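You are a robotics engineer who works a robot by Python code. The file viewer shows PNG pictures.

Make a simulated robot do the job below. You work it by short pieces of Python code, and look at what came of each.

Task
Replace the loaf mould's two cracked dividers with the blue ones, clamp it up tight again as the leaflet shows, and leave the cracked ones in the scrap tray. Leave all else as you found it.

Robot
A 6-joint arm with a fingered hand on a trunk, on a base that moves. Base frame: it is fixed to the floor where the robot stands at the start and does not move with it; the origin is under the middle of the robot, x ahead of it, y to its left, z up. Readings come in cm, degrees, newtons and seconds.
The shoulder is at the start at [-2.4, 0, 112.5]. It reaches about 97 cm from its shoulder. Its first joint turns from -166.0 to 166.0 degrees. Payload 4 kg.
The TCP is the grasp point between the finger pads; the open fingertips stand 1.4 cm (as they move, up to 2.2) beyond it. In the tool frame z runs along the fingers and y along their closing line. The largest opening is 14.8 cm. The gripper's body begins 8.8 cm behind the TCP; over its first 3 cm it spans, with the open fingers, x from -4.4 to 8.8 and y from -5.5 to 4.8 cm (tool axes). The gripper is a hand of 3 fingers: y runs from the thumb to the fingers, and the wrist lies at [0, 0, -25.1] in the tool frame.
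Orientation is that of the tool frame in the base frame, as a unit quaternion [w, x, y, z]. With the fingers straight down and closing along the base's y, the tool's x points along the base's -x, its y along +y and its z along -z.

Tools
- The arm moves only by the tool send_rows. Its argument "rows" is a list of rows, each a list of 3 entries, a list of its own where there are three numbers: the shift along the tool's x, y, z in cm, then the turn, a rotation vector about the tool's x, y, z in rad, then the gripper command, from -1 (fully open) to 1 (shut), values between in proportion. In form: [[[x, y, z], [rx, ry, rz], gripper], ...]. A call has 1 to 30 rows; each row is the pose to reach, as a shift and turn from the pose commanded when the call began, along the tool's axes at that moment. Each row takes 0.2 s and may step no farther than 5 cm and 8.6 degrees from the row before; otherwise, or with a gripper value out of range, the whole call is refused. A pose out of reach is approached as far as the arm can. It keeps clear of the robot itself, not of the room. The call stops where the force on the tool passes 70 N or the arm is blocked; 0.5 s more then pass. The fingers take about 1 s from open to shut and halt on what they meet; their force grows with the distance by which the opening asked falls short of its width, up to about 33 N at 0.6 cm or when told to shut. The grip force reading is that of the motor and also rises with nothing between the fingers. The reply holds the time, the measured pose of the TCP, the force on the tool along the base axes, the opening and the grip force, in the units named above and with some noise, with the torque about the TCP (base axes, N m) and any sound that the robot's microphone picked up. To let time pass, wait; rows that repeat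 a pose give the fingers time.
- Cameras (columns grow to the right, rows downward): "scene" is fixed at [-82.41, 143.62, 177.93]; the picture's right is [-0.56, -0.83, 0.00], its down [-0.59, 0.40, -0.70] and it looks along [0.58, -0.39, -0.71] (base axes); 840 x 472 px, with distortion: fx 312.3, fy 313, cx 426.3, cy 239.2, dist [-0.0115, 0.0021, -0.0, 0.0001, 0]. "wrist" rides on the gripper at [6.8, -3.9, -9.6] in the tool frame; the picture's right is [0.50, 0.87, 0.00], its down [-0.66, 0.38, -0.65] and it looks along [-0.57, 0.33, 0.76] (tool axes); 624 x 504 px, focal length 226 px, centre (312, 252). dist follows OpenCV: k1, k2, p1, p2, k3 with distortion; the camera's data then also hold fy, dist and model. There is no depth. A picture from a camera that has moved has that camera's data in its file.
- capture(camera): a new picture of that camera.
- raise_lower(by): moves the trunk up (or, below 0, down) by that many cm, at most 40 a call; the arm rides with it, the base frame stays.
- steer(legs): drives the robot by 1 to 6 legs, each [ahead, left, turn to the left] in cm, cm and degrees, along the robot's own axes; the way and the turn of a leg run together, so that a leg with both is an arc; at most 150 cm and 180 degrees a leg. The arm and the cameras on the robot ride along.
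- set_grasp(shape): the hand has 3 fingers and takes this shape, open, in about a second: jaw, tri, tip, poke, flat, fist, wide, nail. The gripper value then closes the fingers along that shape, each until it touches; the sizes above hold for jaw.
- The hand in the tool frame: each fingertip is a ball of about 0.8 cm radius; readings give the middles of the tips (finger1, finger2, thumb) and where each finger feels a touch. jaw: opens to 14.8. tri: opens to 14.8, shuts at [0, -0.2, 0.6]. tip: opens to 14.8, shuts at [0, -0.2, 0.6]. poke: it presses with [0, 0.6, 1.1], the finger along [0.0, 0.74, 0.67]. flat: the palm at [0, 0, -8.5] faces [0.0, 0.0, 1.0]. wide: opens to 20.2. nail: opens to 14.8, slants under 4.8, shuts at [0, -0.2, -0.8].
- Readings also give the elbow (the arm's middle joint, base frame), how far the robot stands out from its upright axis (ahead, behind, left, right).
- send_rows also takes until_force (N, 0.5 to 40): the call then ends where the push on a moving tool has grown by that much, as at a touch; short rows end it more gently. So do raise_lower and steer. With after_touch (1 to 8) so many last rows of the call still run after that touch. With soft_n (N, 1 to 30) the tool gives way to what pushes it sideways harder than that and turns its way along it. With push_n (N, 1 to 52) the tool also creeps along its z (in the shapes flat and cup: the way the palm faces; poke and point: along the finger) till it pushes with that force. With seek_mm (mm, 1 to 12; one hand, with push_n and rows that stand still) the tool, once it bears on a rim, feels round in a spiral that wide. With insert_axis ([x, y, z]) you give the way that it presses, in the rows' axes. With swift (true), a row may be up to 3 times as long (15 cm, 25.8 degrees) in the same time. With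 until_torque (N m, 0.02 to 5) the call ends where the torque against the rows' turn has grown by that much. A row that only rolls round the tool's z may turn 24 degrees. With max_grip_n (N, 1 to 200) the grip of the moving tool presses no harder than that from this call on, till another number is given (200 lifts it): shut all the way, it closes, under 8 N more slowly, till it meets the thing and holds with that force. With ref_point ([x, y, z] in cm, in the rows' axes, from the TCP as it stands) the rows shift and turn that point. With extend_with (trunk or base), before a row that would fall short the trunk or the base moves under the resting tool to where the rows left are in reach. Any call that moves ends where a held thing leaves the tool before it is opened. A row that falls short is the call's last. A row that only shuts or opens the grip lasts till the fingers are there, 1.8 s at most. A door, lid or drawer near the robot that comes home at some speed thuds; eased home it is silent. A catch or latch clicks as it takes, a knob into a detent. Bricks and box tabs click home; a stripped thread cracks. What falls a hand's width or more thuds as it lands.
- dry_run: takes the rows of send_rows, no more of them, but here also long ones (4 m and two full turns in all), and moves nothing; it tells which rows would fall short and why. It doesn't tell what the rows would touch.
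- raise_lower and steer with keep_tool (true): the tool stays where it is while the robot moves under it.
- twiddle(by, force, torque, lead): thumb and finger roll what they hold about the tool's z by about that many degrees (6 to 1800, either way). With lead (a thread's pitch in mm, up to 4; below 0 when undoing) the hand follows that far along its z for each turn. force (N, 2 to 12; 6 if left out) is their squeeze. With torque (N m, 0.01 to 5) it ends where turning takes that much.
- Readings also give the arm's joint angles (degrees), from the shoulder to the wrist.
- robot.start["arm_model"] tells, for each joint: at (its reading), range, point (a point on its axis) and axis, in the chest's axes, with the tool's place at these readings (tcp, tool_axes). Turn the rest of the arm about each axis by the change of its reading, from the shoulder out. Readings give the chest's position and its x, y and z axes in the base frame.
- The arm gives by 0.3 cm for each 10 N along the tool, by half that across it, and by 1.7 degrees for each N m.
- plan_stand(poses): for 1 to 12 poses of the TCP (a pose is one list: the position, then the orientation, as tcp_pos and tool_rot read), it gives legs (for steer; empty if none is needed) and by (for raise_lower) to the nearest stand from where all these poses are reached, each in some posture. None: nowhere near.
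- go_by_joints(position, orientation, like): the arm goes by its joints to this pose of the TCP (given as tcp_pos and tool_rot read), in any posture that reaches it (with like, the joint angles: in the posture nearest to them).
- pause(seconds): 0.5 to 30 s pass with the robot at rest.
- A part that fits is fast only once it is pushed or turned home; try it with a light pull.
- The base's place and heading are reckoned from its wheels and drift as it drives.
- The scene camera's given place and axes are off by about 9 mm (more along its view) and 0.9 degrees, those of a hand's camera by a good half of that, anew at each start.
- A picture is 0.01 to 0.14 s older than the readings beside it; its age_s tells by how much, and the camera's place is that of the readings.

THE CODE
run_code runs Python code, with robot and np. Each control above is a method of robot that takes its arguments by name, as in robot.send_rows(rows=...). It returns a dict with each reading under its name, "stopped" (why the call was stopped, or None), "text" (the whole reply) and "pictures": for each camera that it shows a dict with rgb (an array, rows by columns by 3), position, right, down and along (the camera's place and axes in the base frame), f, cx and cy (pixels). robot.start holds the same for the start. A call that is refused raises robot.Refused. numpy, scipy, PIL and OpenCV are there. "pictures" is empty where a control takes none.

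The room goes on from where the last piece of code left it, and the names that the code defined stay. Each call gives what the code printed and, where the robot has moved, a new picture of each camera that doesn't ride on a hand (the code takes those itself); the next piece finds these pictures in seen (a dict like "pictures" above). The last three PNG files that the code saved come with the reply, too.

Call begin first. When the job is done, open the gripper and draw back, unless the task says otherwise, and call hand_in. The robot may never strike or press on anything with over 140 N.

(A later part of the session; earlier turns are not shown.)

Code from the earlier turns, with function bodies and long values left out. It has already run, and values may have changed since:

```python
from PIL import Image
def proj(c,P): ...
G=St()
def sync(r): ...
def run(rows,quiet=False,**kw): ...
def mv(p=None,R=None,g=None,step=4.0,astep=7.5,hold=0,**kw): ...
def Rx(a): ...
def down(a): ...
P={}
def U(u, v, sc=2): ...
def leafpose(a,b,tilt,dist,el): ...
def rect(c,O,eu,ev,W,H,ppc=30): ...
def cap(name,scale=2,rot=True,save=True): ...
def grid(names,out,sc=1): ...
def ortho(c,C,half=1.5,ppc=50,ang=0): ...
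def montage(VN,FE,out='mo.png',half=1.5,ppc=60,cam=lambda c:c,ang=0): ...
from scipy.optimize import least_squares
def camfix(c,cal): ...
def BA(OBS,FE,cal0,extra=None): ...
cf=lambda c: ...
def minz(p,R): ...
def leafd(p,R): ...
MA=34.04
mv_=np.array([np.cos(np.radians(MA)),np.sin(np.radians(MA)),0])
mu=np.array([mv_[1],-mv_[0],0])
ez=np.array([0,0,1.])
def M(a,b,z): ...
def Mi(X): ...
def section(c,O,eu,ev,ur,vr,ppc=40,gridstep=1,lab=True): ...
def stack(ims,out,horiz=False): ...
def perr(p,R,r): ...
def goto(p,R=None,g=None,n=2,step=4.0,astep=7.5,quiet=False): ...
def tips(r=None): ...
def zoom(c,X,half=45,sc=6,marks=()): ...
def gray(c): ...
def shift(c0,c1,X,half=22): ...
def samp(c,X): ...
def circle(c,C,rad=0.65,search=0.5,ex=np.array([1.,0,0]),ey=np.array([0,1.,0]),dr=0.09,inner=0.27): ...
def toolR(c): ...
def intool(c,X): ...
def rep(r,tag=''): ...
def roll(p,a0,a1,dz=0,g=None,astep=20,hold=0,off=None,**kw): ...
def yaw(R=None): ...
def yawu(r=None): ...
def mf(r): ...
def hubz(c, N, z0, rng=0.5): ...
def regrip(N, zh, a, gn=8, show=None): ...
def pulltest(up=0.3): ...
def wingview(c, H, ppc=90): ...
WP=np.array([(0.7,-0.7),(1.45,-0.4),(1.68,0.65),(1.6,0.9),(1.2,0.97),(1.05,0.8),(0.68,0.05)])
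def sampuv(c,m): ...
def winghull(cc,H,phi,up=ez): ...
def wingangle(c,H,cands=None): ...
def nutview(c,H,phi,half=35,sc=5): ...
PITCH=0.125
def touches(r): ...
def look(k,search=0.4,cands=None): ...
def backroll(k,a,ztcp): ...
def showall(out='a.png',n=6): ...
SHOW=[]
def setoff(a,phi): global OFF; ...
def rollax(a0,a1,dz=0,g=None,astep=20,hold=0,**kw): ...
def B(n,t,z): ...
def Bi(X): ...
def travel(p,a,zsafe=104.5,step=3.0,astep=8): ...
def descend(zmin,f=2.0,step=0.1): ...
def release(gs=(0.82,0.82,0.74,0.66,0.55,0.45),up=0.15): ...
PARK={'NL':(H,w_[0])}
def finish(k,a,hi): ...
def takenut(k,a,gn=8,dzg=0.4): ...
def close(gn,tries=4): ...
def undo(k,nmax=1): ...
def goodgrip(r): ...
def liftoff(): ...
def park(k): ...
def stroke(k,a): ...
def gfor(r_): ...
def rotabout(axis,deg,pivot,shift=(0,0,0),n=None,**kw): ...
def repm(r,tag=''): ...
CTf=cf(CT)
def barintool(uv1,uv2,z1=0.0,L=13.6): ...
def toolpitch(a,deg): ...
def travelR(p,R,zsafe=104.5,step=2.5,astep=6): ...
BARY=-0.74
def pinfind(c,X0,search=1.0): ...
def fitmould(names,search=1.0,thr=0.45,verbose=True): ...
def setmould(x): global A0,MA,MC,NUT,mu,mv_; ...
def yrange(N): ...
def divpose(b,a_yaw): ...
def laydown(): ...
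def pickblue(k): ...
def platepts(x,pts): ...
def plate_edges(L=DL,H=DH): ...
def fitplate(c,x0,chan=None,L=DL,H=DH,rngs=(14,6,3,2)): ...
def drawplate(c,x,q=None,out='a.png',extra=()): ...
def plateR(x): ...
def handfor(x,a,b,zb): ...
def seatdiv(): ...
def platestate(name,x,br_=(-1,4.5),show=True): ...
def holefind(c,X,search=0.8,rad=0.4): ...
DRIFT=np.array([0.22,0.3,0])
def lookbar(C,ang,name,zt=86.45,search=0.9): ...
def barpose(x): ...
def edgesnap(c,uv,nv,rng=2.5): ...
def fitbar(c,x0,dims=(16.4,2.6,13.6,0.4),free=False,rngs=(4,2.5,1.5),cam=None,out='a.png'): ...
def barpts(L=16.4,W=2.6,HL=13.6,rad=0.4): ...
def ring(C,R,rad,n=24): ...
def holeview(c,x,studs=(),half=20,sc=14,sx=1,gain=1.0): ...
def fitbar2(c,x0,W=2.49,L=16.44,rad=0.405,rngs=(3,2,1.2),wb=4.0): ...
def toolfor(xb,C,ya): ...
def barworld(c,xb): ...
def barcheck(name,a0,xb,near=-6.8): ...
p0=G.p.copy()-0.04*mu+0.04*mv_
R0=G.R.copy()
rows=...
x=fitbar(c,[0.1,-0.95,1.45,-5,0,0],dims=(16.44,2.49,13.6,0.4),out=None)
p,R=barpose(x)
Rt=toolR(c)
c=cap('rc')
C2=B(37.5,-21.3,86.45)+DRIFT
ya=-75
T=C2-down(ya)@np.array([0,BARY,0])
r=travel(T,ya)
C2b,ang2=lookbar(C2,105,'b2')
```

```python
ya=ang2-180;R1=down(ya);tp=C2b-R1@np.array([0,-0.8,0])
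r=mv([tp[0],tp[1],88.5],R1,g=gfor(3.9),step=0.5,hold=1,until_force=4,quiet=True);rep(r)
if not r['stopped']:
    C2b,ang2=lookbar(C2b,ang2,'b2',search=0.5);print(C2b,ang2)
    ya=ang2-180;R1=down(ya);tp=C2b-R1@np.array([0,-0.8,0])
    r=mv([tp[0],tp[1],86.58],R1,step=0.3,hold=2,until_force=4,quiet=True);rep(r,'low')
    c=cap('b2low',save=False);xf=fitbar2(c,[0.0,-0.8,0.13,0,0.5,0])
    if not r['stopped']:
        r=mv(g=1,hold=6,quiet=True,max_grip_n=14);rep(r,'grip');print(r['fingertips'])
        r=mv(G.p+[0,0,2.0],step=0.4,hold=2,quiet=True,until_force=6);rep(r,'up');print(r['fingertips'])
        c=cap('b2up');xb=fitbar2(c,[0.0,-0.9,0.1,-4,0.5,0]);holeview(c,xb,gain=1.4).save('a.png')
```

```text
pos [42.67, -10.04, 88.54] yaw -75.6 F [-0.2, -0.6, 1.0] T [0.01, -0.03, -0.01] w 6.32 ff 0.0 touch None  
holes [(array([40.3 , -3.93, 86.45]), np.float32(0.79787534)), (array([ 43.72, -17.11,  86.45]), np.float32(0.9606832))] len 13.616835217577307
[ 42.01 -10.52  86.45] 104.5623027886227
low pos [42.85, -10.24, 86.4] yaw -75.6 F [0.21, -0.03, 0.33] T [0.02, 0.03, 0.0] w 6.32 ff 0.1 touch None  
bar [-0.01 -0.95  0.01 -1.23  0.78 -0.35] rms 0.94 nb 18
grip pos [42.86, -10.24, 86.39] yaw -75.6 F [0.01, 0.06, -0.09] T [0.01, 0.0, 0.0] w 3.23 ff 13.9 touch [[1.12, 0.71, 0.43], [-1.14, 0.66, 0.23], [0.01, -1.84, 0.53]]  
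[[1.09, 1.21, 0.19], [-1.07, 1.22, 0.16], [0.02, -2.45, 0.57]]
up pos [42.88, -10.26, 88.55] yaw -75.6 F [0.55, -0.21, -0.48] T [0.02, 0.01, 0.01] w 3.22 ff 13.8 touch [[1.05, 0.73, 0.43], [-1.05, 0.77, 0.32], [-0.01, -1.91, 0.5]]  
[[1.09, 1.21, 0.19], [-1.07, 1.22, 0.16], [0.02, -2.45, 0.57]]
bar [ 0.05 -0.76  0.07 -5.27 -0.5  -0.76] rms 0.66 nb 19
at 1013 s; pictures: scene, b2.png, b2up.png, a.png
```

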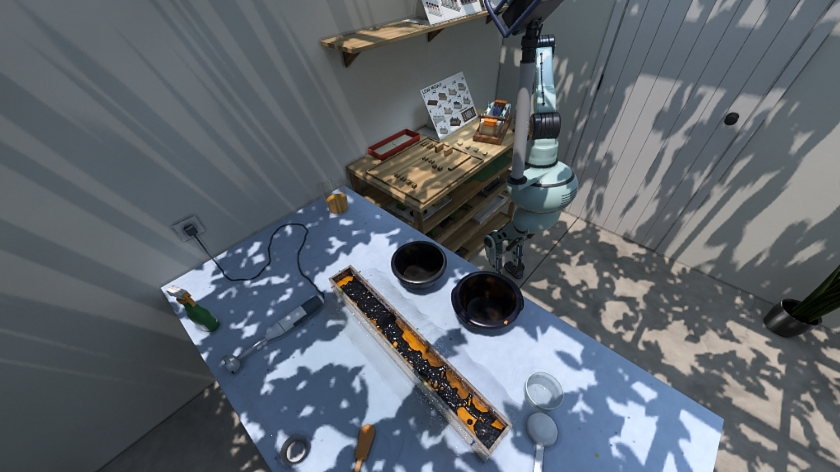

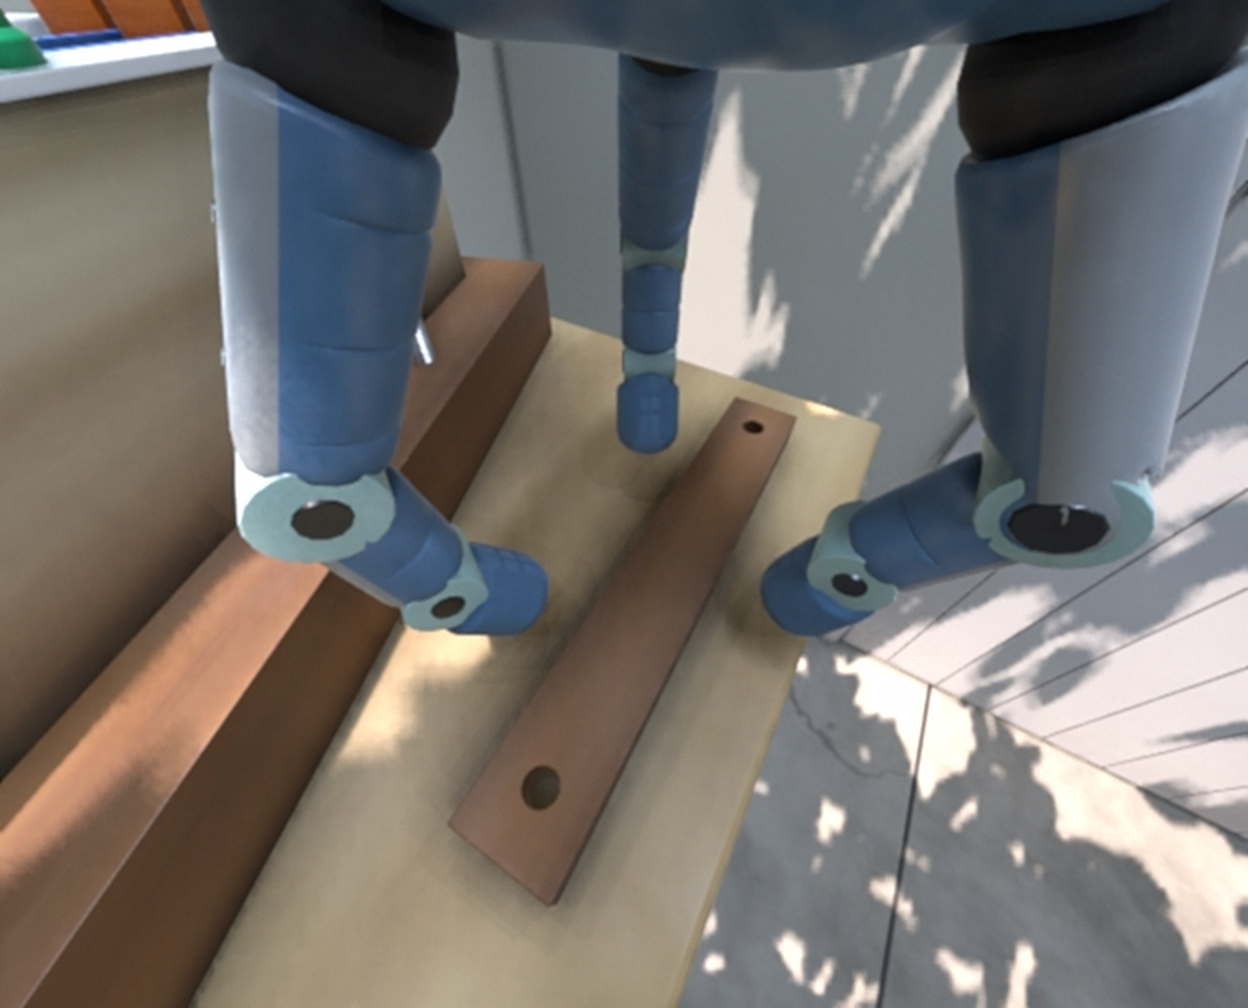

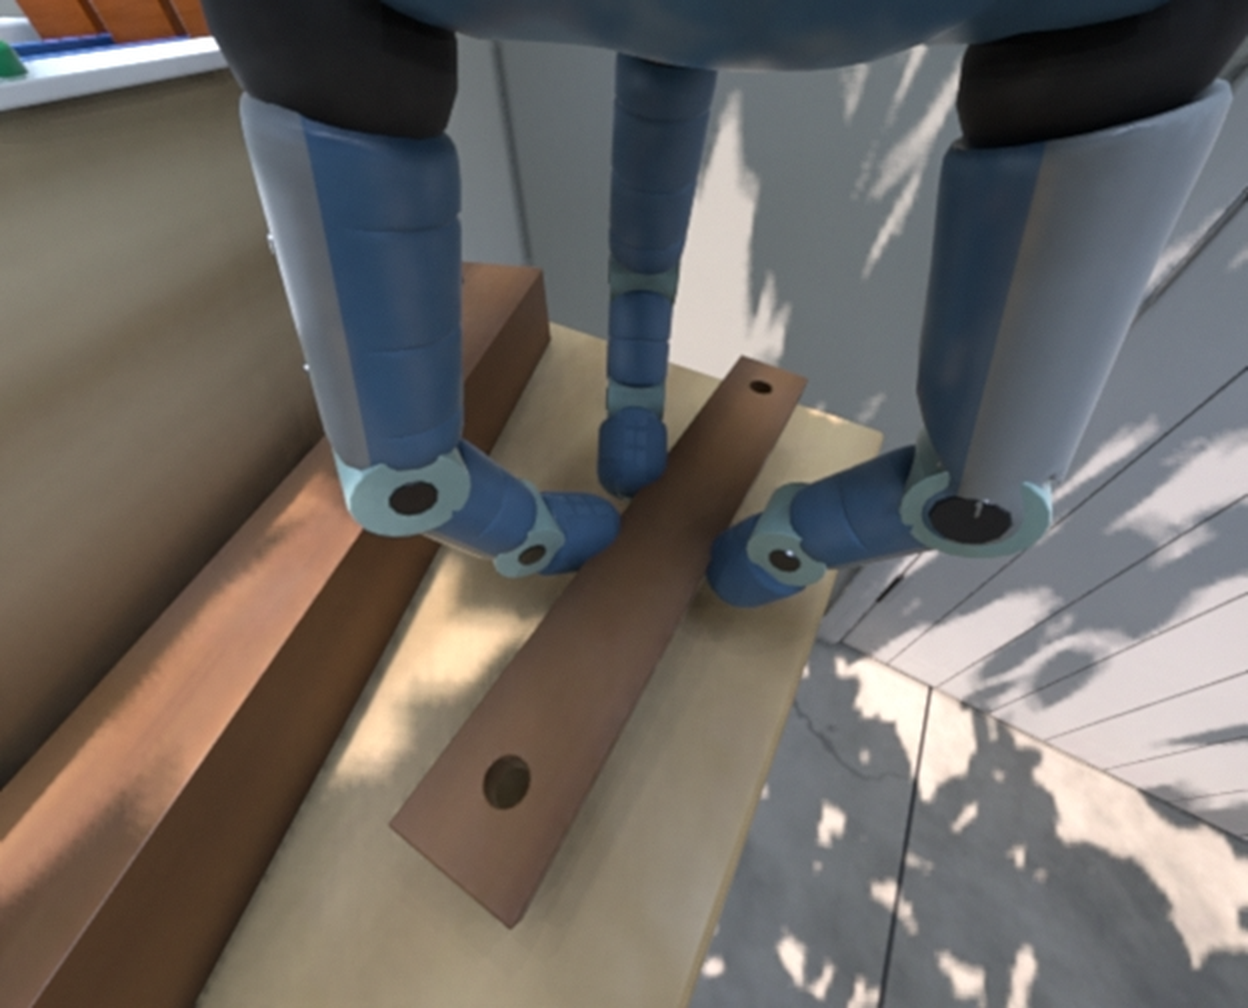

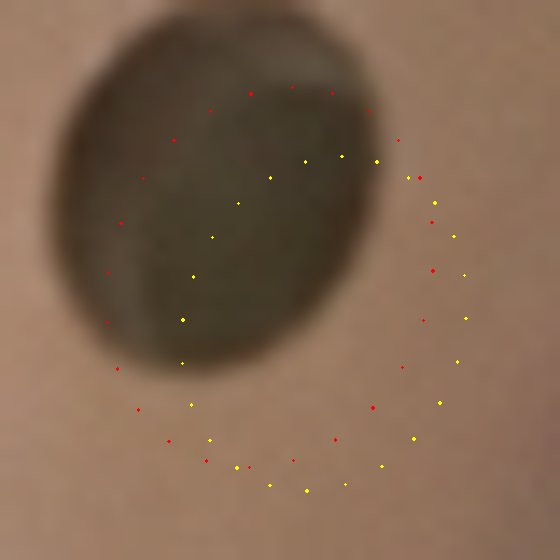

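```python
def initbar(pts):
    X=np.array([[6.8,0,0],[-6.8,0,0],[8.22,1.245,0],[8.22,-1.245,0],[-8.22,1.245,0],[-8.22,-1.245,0]]);uv=np.array([U(*q) for q in pts])
    o=least_squares(lambda x:(proj(CTf,barpose(x)[0]+X@barpose(x)[1].T)-uv).ravel(),[0,-.8,0.1,0,0,0]);print('init',np.round(o.x,2),np.round(o.fun,1));return o.x
x0=initbar([(506,782),(760,387),(390,825),(512,927),(742,356),(807,378)]);x0[3]=-4
xb=fitbar2(P['b2up'],x0)
sync(G.last)
r=mv([G.p[0]-0.5,G.p[1],95],step=1.5,quiet=True)
r=travel(M(10-0.7,0,103.5),MA-180,step=1.5,astep=5);rep(r,'over');print(r['fingertips'],r['joint angles'])
xb=barcheck('b2o',10,xb,near=6.8)
```

```text
init [-0.03 -0.63 -0.01 -2.88  0.35 -0.09] [-0.3 -0.1 -0.3  0.2 -0.2  0.3  0.3 -0.3  0.4  0.2  0.1 -0.2]
bar [-0.05 -0.67 -0.04 -3.92  0.72  0.01] rms 0.69 nb 18
over pos [57.81, -4.85, 103.41] yaw -145.7 F [0.0, 0.4, 0.6] T [-0.01, -0.02, -0.02] w 3.22 ff 13.7 touch [[0.97, 0.65, 0.4], [-1.02, 0.65, 0.42], [0.04, -1.93, 0.49]]  
[[1.09, 1.21, 0.19], [-1.07, 1.22, 0.16], [0.02, -2.45, 0.57]] [28.2, 38.4, 0.0, 64.0, 3.6, 70.9, 26.7]
bar [-0.04 -0.68 -0.03 -4.17  0.63  0.03] rms 1.11 nb 18
 hole bottom 1 [  8.62   6.76 102.02]
 hole bottom -1 [  8.71  -6.84 101.99]
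 bar axis z in mould 0.05519493113423193 0.003027339355011801
  p1 [ 0.05 -0.12 98.5 ] 0.77
  p4 [-0.02 -0.26 98.5 ] 0.84
at 1020 s; pictures: scene, b2o.png, a.png
```

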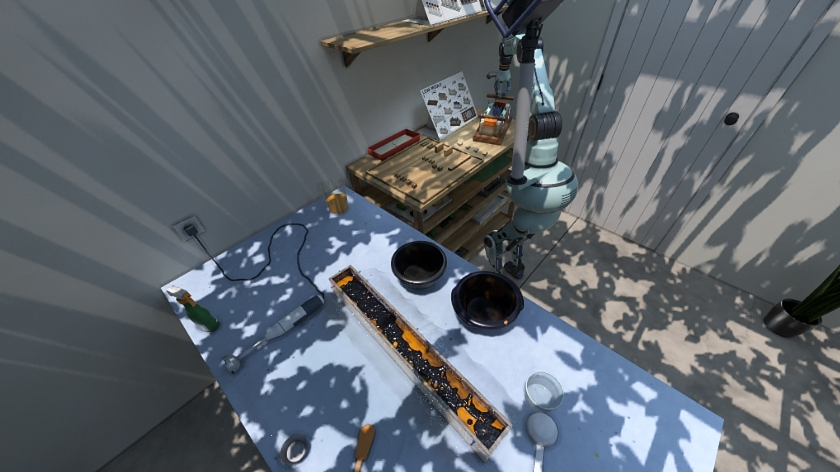

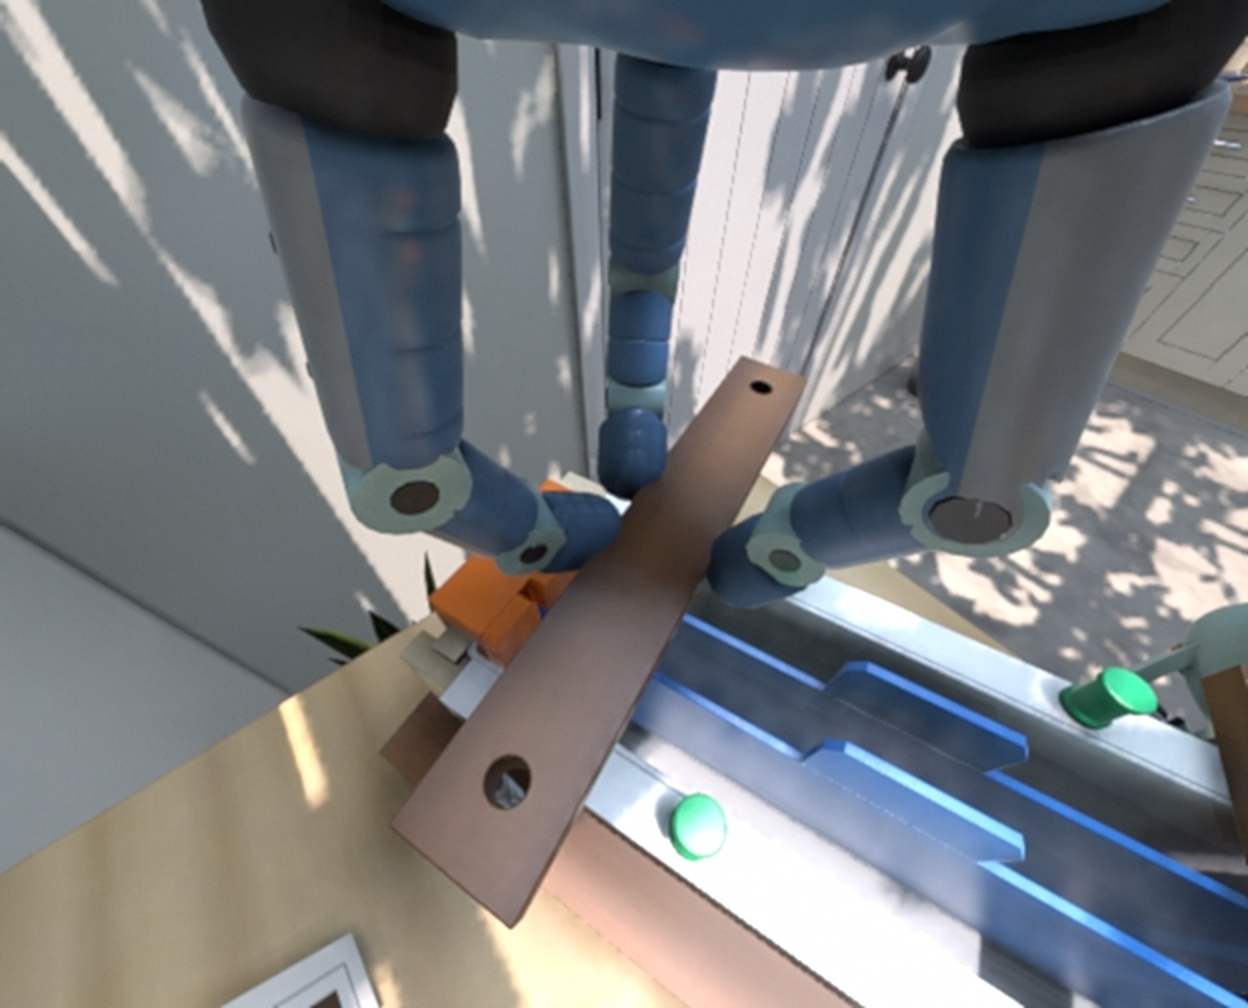

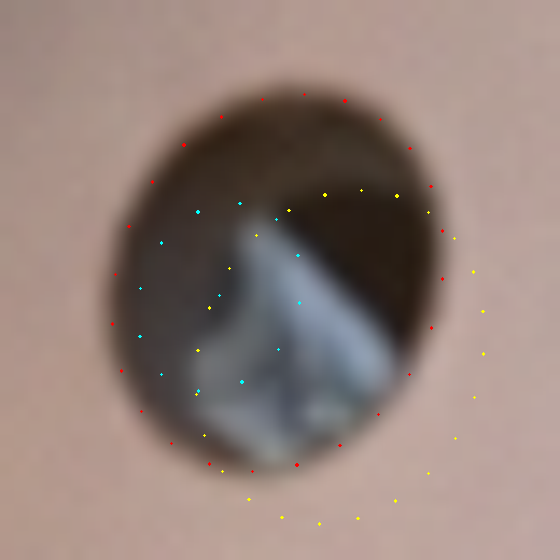

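```python
sync(G.last)
p_,R_=toolfor(xb,M(10,0,100.9),MA-180)
r=goto(p_,R_,step=0.6,astep=1.5);rep(r)
xb=barcheck('b2h',10,xb,near=6.8)
```

```text
goto err [ 0.03 -0.01  0.23] [ 0.01 -0.05 -0.06] F [-0.2, 0.6, 0.6] None
 pos [58.61, -6.0, 100.6] yaw -145.9 F [-0.2, 0.6, 0.6] T [0.02, 0.0, 0.01] w 3.2 ff 14.2 touch [[1.0, 0.73, 0.4], [-1.14, 0.62, 0.48], [0.08, -1.88, 0.44]]  
bar [-0.05 -0.67 -0.03 -4.19  0.65  0.07] rms 0.66 nb 18
 hole bottom 1 [ 9.98  6.79 99.2 ]
 hole bottom -1 [ 9.97 -6.81 99.21]
 bar axis z in mould -0.001166385288990282 -0.00023532543768459325
  p1 [-0.04 -0.03 98.5 ] 0.71
  p4 [ 0.51  0.29 98.5 ] 0.67
at 1023 s; pictures: scene, b2h.png, a.png
```

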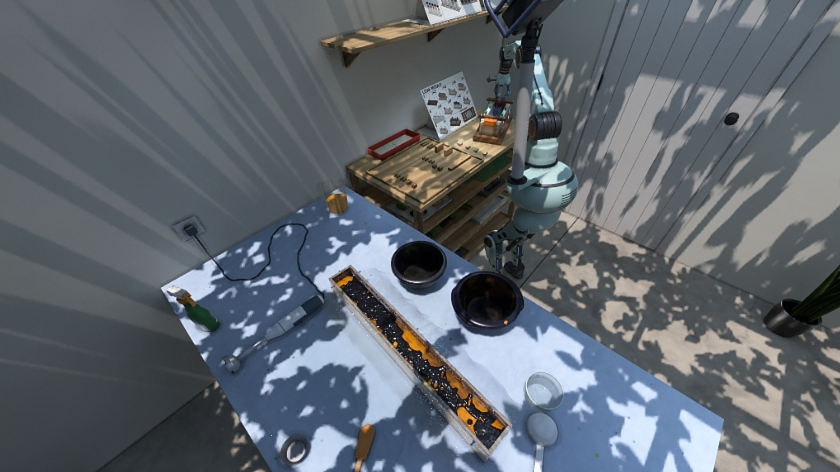

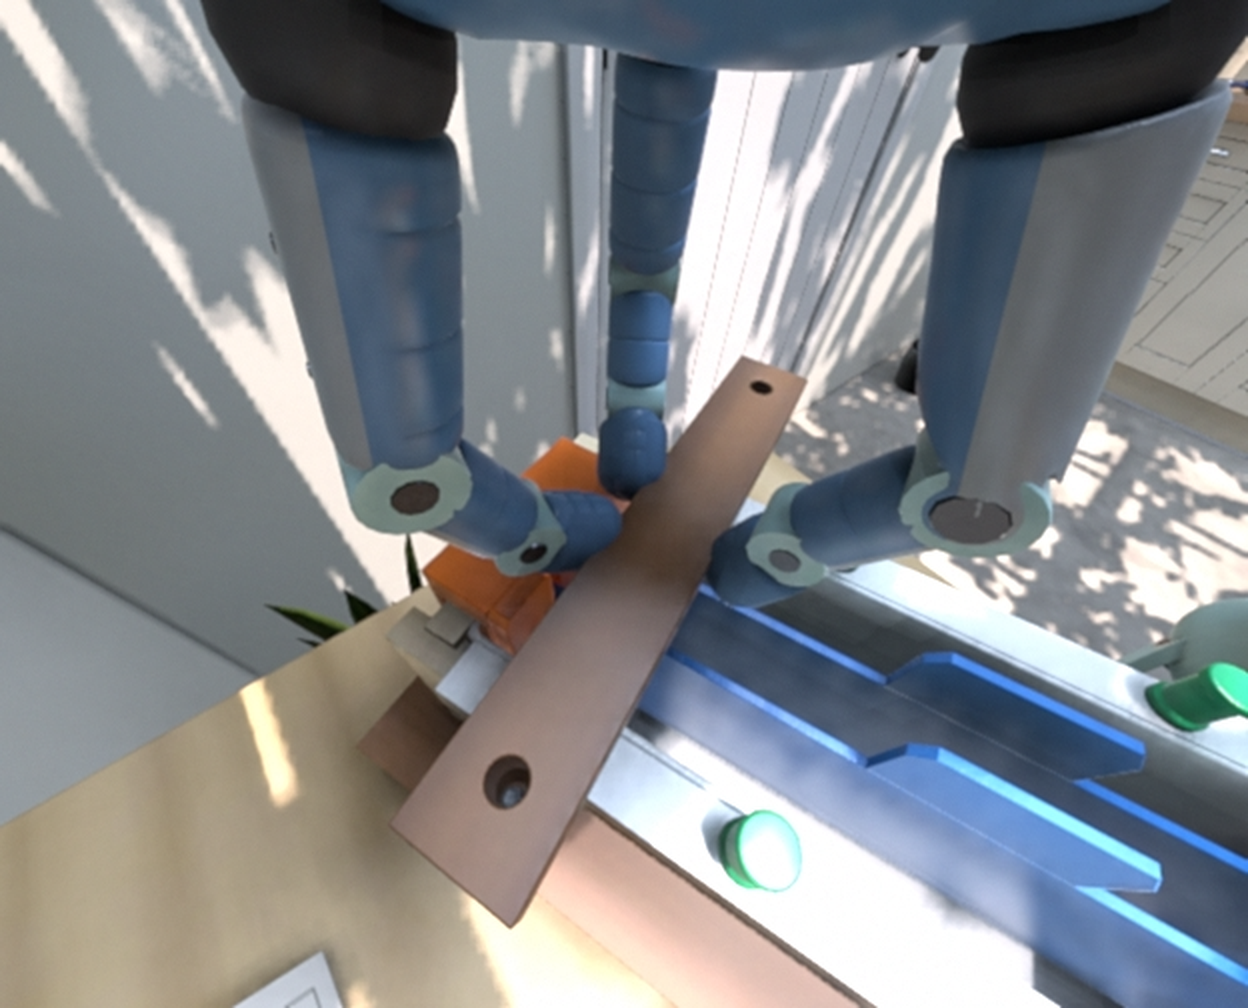

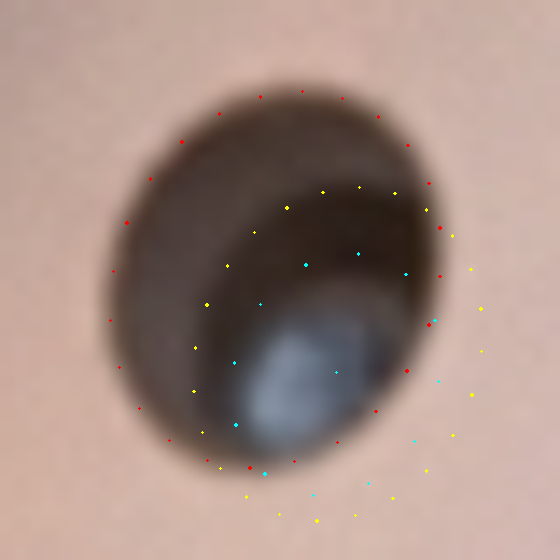

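```python
p0=G.p.copy();R0=G.R.copy()
rows=[(p0+0.04*mv_-ez*d,R0,1.0) for d in (0.0,0.1,0.2,0.3,0.4,0.5,0.6,0.7,0.7,0.7)]
r=run(rows,quiet=True,until_force=3);repm(r)
xb=barcheck('b2h',10,xb,near=6.8)
```

```text
M [ 10.55   0.1  100.01] F(a,b,z) [-0.17  0.02 -0.48] T [-0.04  0.01  0.01] w 3.2 ff 13.4 [[1.03, 0.73, 0.39], [-1.13, 0.77, 0.38], [0.09, -1.88, 0.46]]  
bar [-0.04 -0.68 -0.09 -0.62  1.24 -0.15] rms 1.06 nb 16
 hole bottom 1 [ 9.76  6.86 98.76]
 hole bottom -1 [ 9.81 -6.74 98.65]
 bar axis z in mould -0.06202033882305683 0.00778205111589698
  p1 [-0.08 -0.15 98.5 ] 0.98
at 1025 s; pictures: scene, b2h.png, a.png
```

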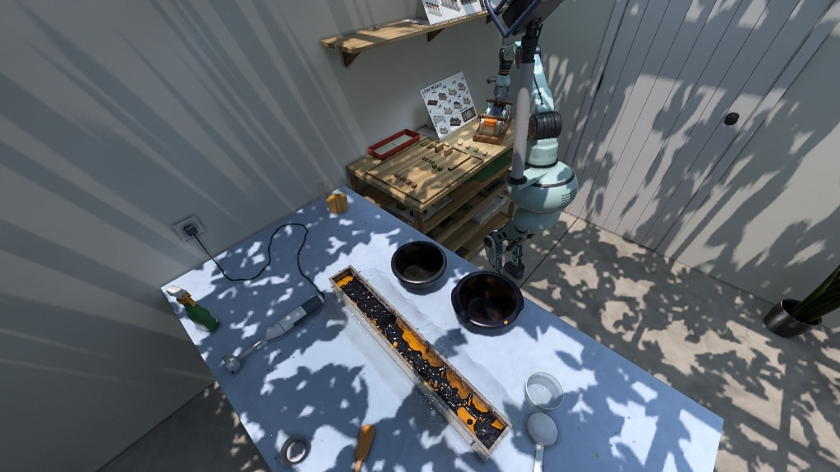

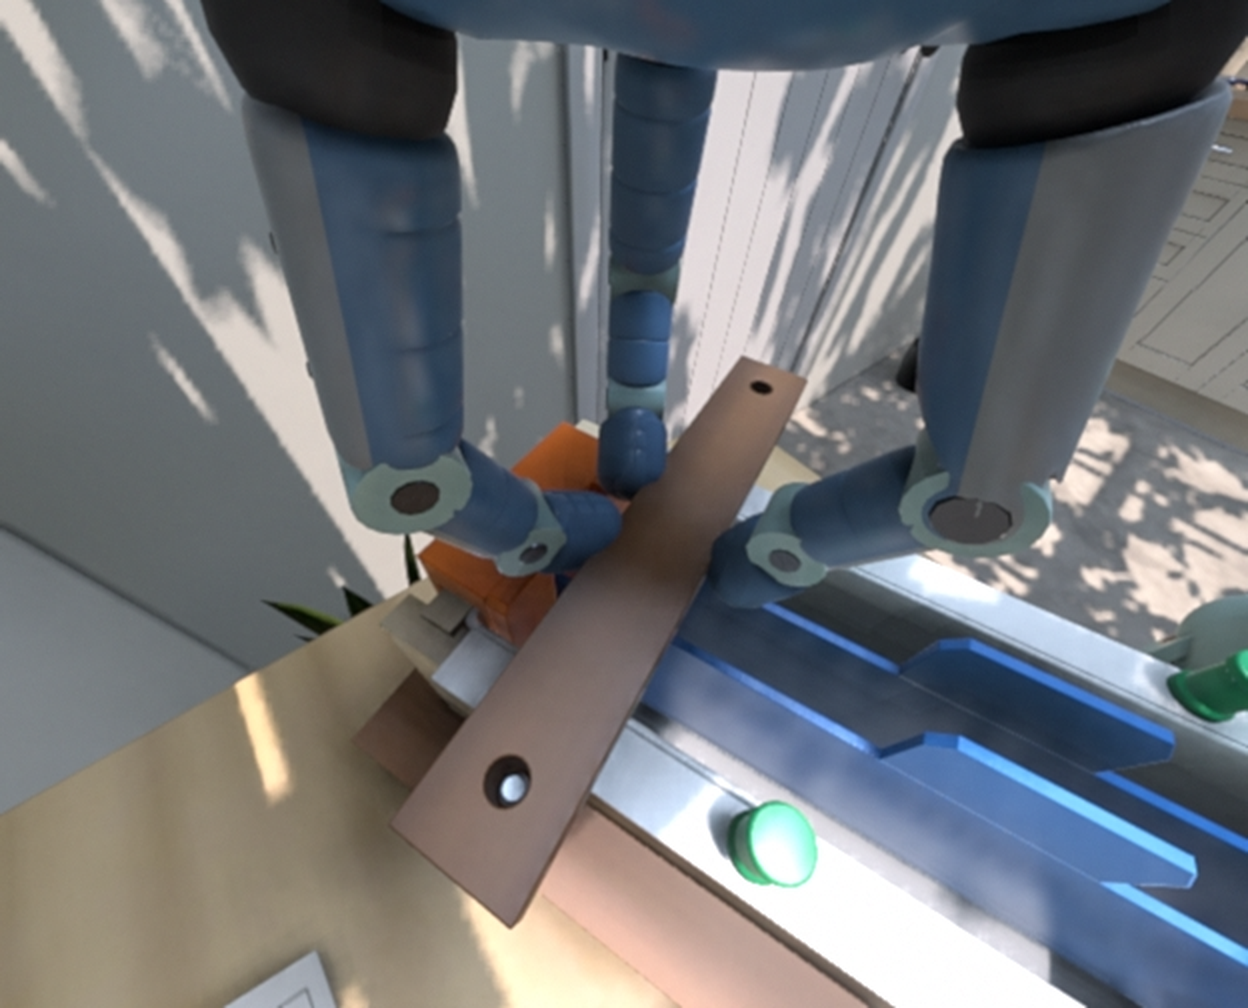

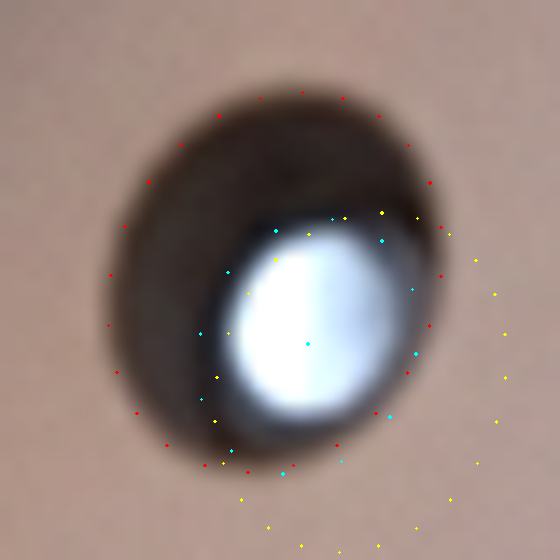

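```python
p0=G.p.copy();R0=G.R.copy()
rows=[(p0+0.05*mu-ez*d,R0,1.0) for d in (0.05,0.15,0.3,0.4,0.5,0.6,0.7,0.75,0.75,0.75)]
r=run(rows,quiet=True,until_force=3);repm(r)
c=cap('b2h');sync(G.last)
stack([zoom(c,M(10,s*6.8,99.2),half=25,sc=8) for s in(1,-1)],'a.png',True)
```

```text
M [10.61  0.01 99.24] F(a,b,z) [-0.21  0.21 -0.62] T [-0.01 -0.   -0.03] w 3.2 ff 13.8 [[1.01, 0.68, 0.39], [-1.08, 0.75, 0.41], [0.02, -1.87, 0.51]]
at 1028 s; pictures: scene, b2h.png, a.png
```

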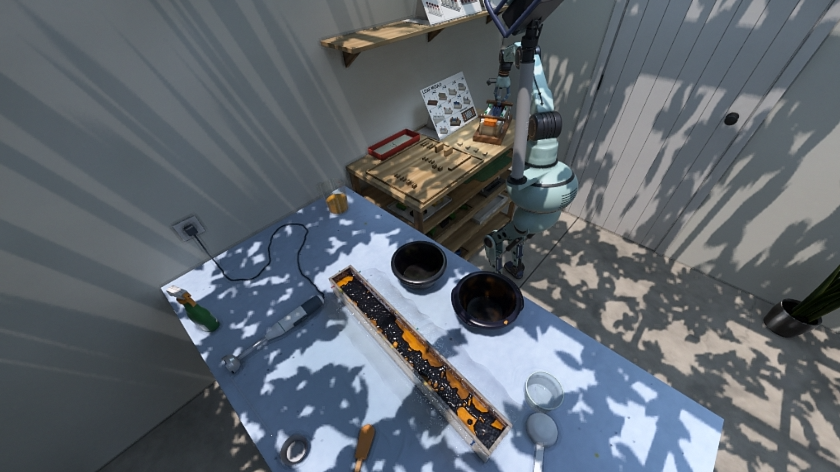

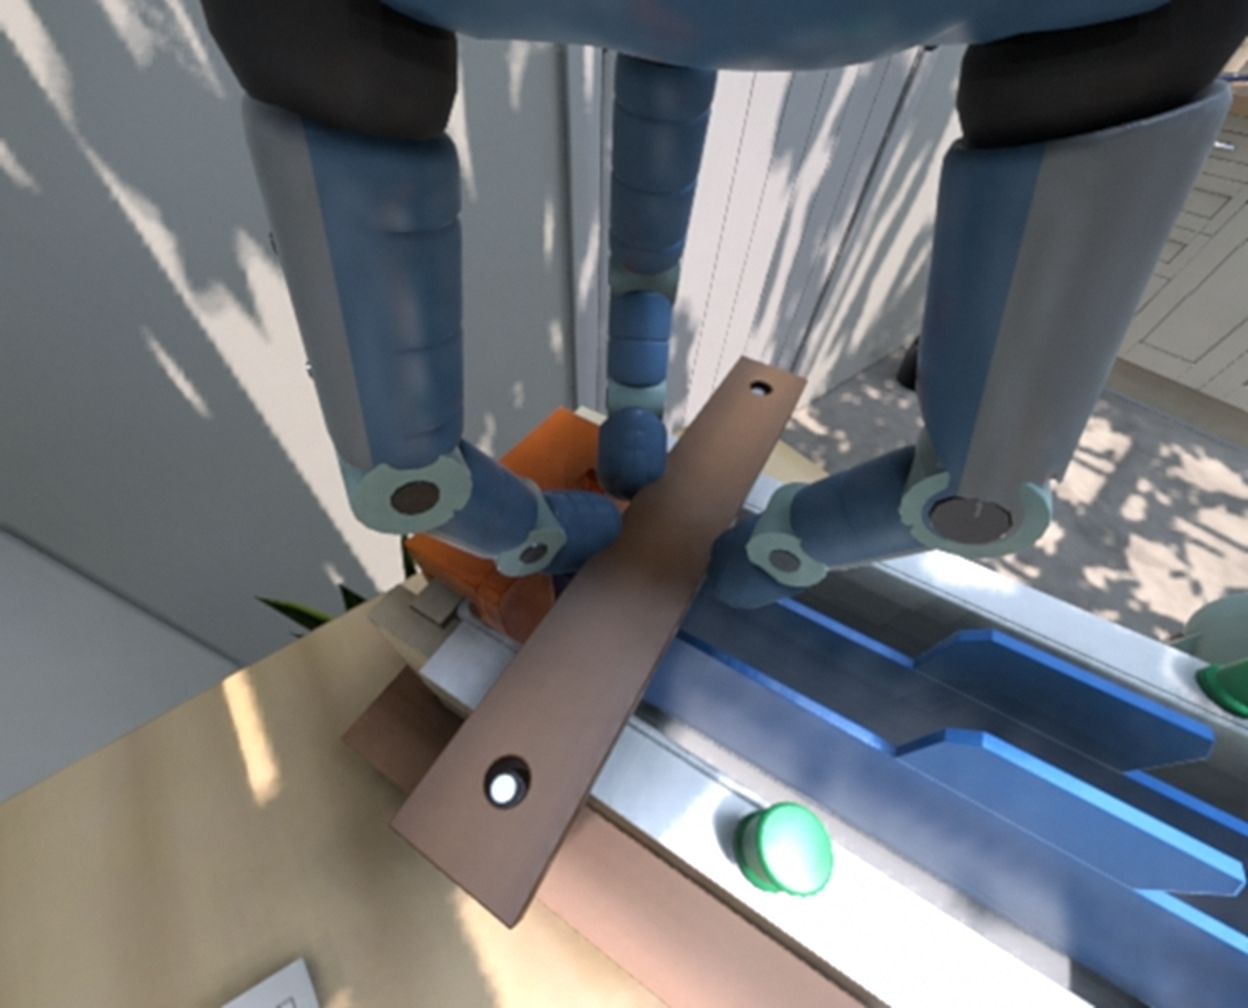

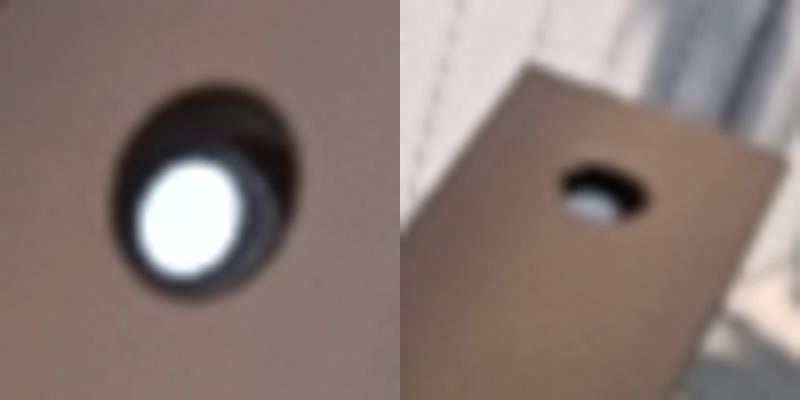

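```python
p0=G.p.copy();R0=G.R.copy()
rows=[(p0+ez*u,R0,g) for u,g in ((0,0.85),(0,0.75),(0.05,0.68),(0.1,0.6),(0.15,0.55),(0.2,0.5),(0.25,0.42),(0.3,0.35),(0.3,0.25),(0.3,0.25))]
r=run(rows,quiet=True);repm(r)
c=cap('b2r');sync(G.last)
r=mv(G.p+[0,0,5],down(MA-180),step=1.5,quiet=True)
r=travel(M(0,-13,104.5),MA-15);c=cap('bars')
```

```text
M [10.66  0.04 99.35] F(a,b,z) [-0.37 -0.15  0.19] T [-0.02  0.   -0.03] w 5.36 ff 0.1 None
at 1038 s; pictures: scene, b2r.png, bars.png
```

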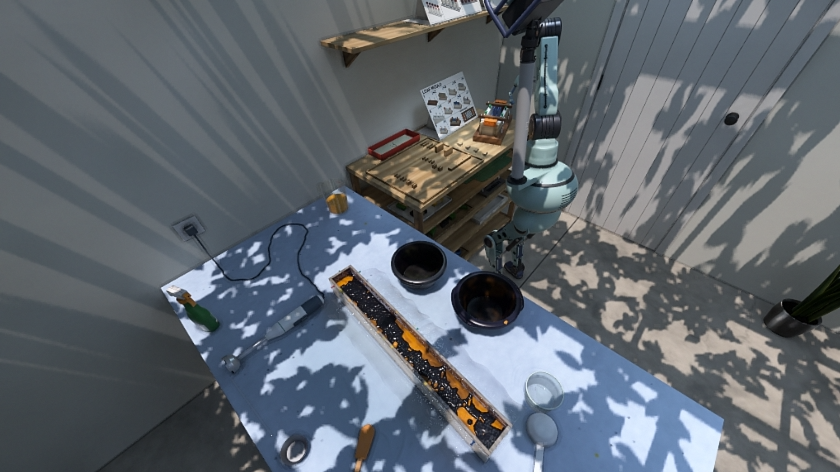

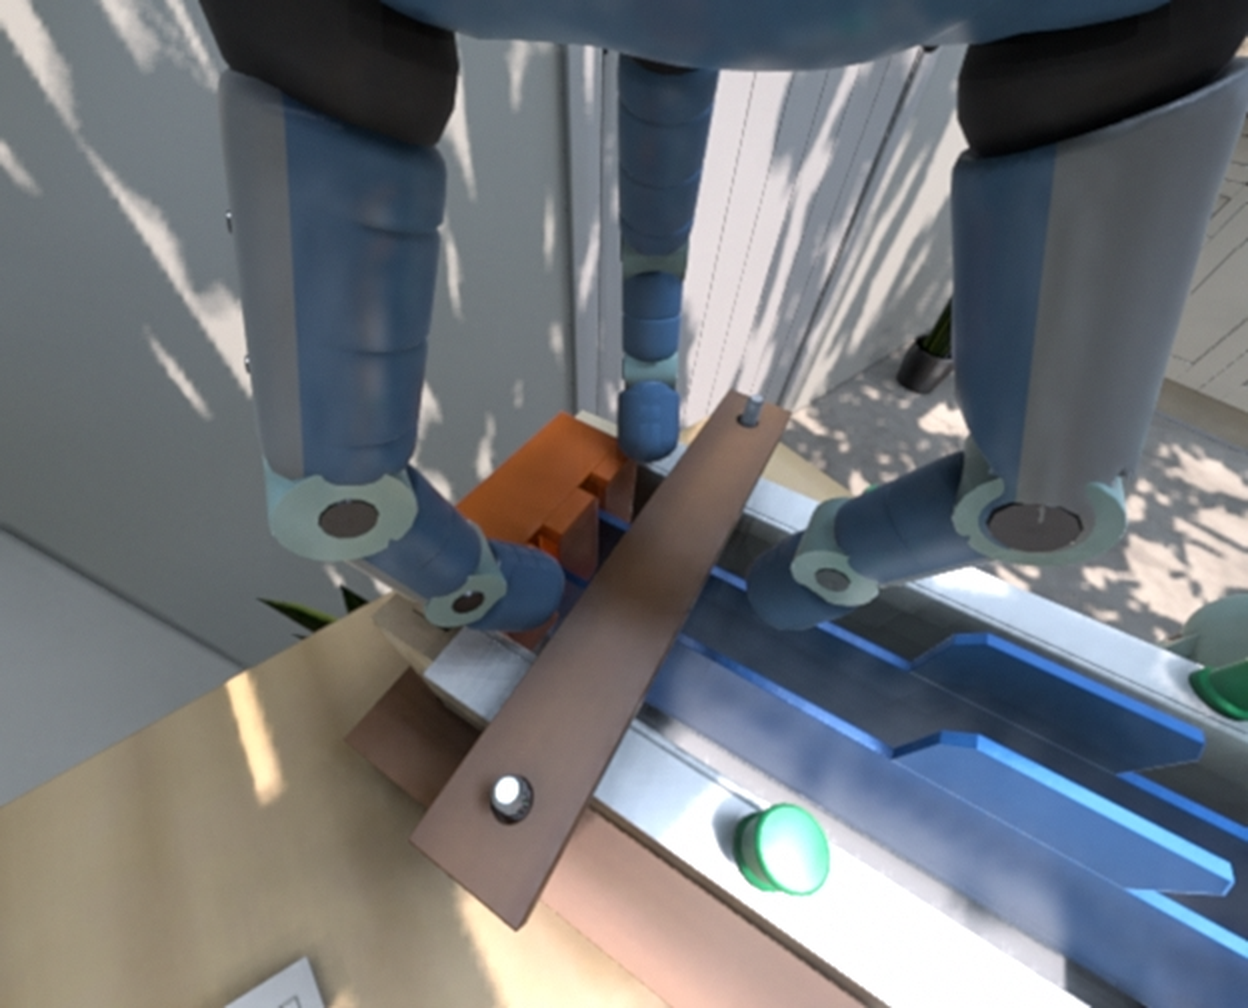

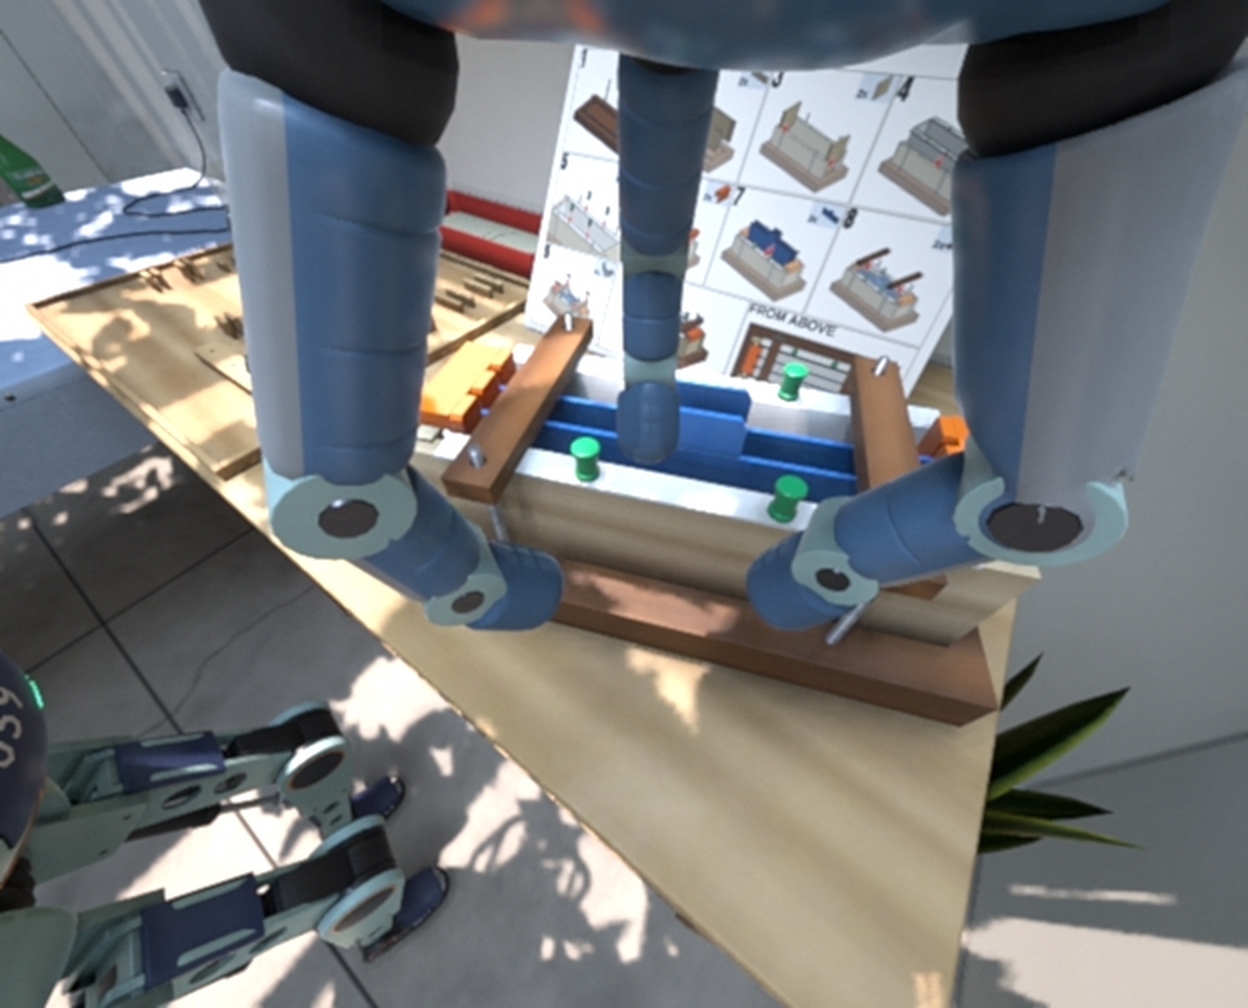

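```python
c=cf(P['bars'])
ims=[section(c,M(a,0,0),mv_,ez,(-9,9),(95,100),ppc=60,gridstep=0.5,lab=True) for a in(-8.75,8.75)]
ims.append(section(c,M(0,-6.8,0),mu,ez,(-13,-3),(95,100),ppc=80,gridstep=0.5))
stack(ims,'a.png')
```

```text
at 1038 s; pictures: a.png
```

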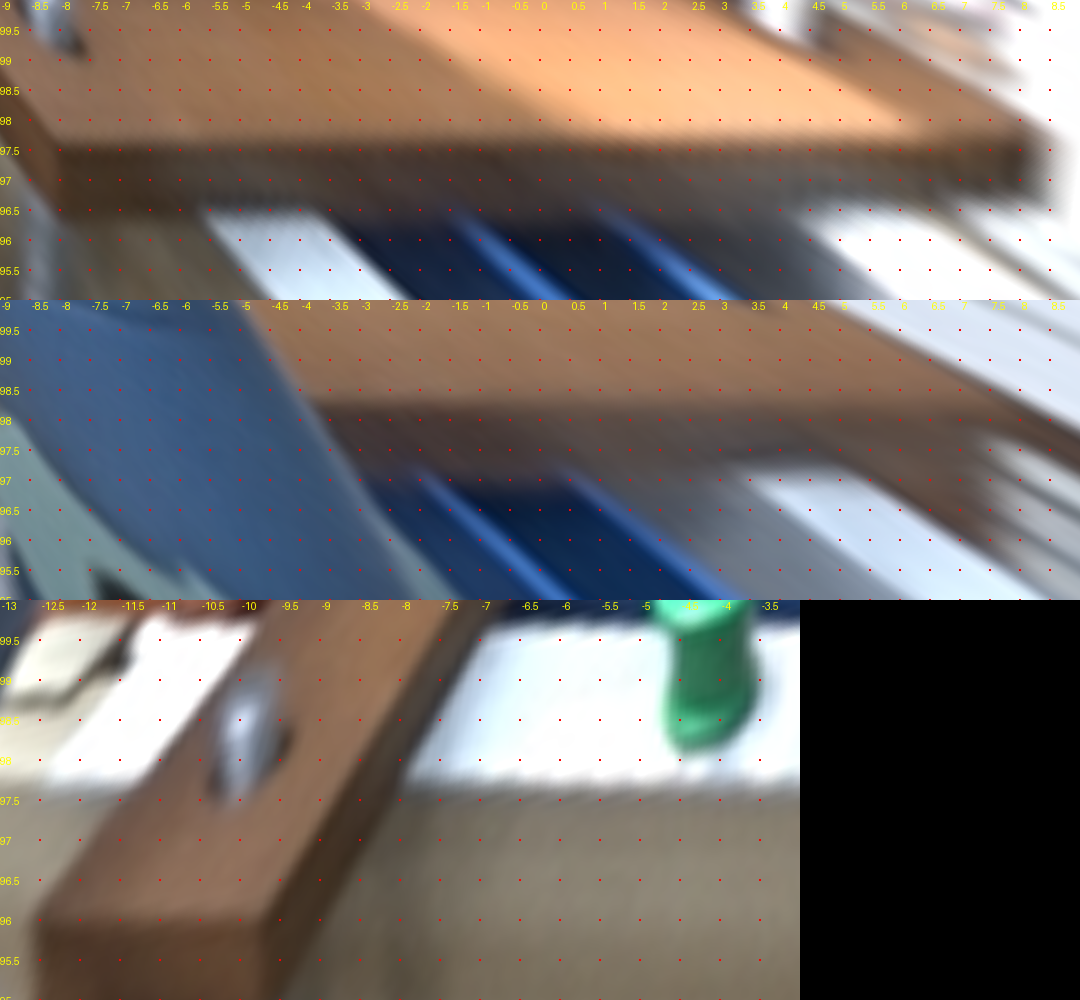

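```python
print(WP,PITCH)
PK={k:[PARK[k][0]+DRIFT,78.] for k in('NL','FL','NR')};PK['FR']=[np.array([49.7,32.2,85.85])+DRIFT,60.]
def findnut(k,search=0.6,dphi=30):
    c=cap('pn',save=False);sync(G.last)
    H,s_=circle(c,PK[k][0],search=search);w_=wingangle(c,H,PK[k][1]+np.arange(-dphi,dphi+1,2.))
    SHOW.append(nutview(c,H,w_[0],sc=5));print(k,'hub',H,'sc %.1f'%s_,'phi',w_,'tool',intool(c,H))
    return c,H,s_,w_
k='NL';ya=PK[k][1]-120
sync(G.last);mv(g=0.4,quiet=True)
r=travel(PK[k][0]+[0,0,3.0],ya);rep(r)
c,H,s_,w_=findnut(k,0.8);showall()
Image.fromarray(c['rgb']).resize((1248,1008),Image.LANCZOS).rotate(180).save('b.png')
```

```text
[[ 0.7  -0.7 ]
 [ 1.45 -0.4 ]
 [ 1.68  0.65]
 [ 1.6   0.9 ]
 [ 1.2   0.97]
 [ 1.05  0.8 ]
 [ 0.68  0.05]] 0.125
 pos [32.51, 28.25, 89.0] yaw -42.1 F [-0.3, 0.3, 0.6] T [-0.02, -0.03, 0.01] w 4.52 ff 0.1 touch None  
NL hub [32.38 28.15 85.85] sc 16.3 phi (np.float64(78.0), np.float32(2.541409), np.float32(1.4390672)) tool [ 0.05 -0.17  3.16]
at 1044 s; pictures: scene, a.png, b.png
```

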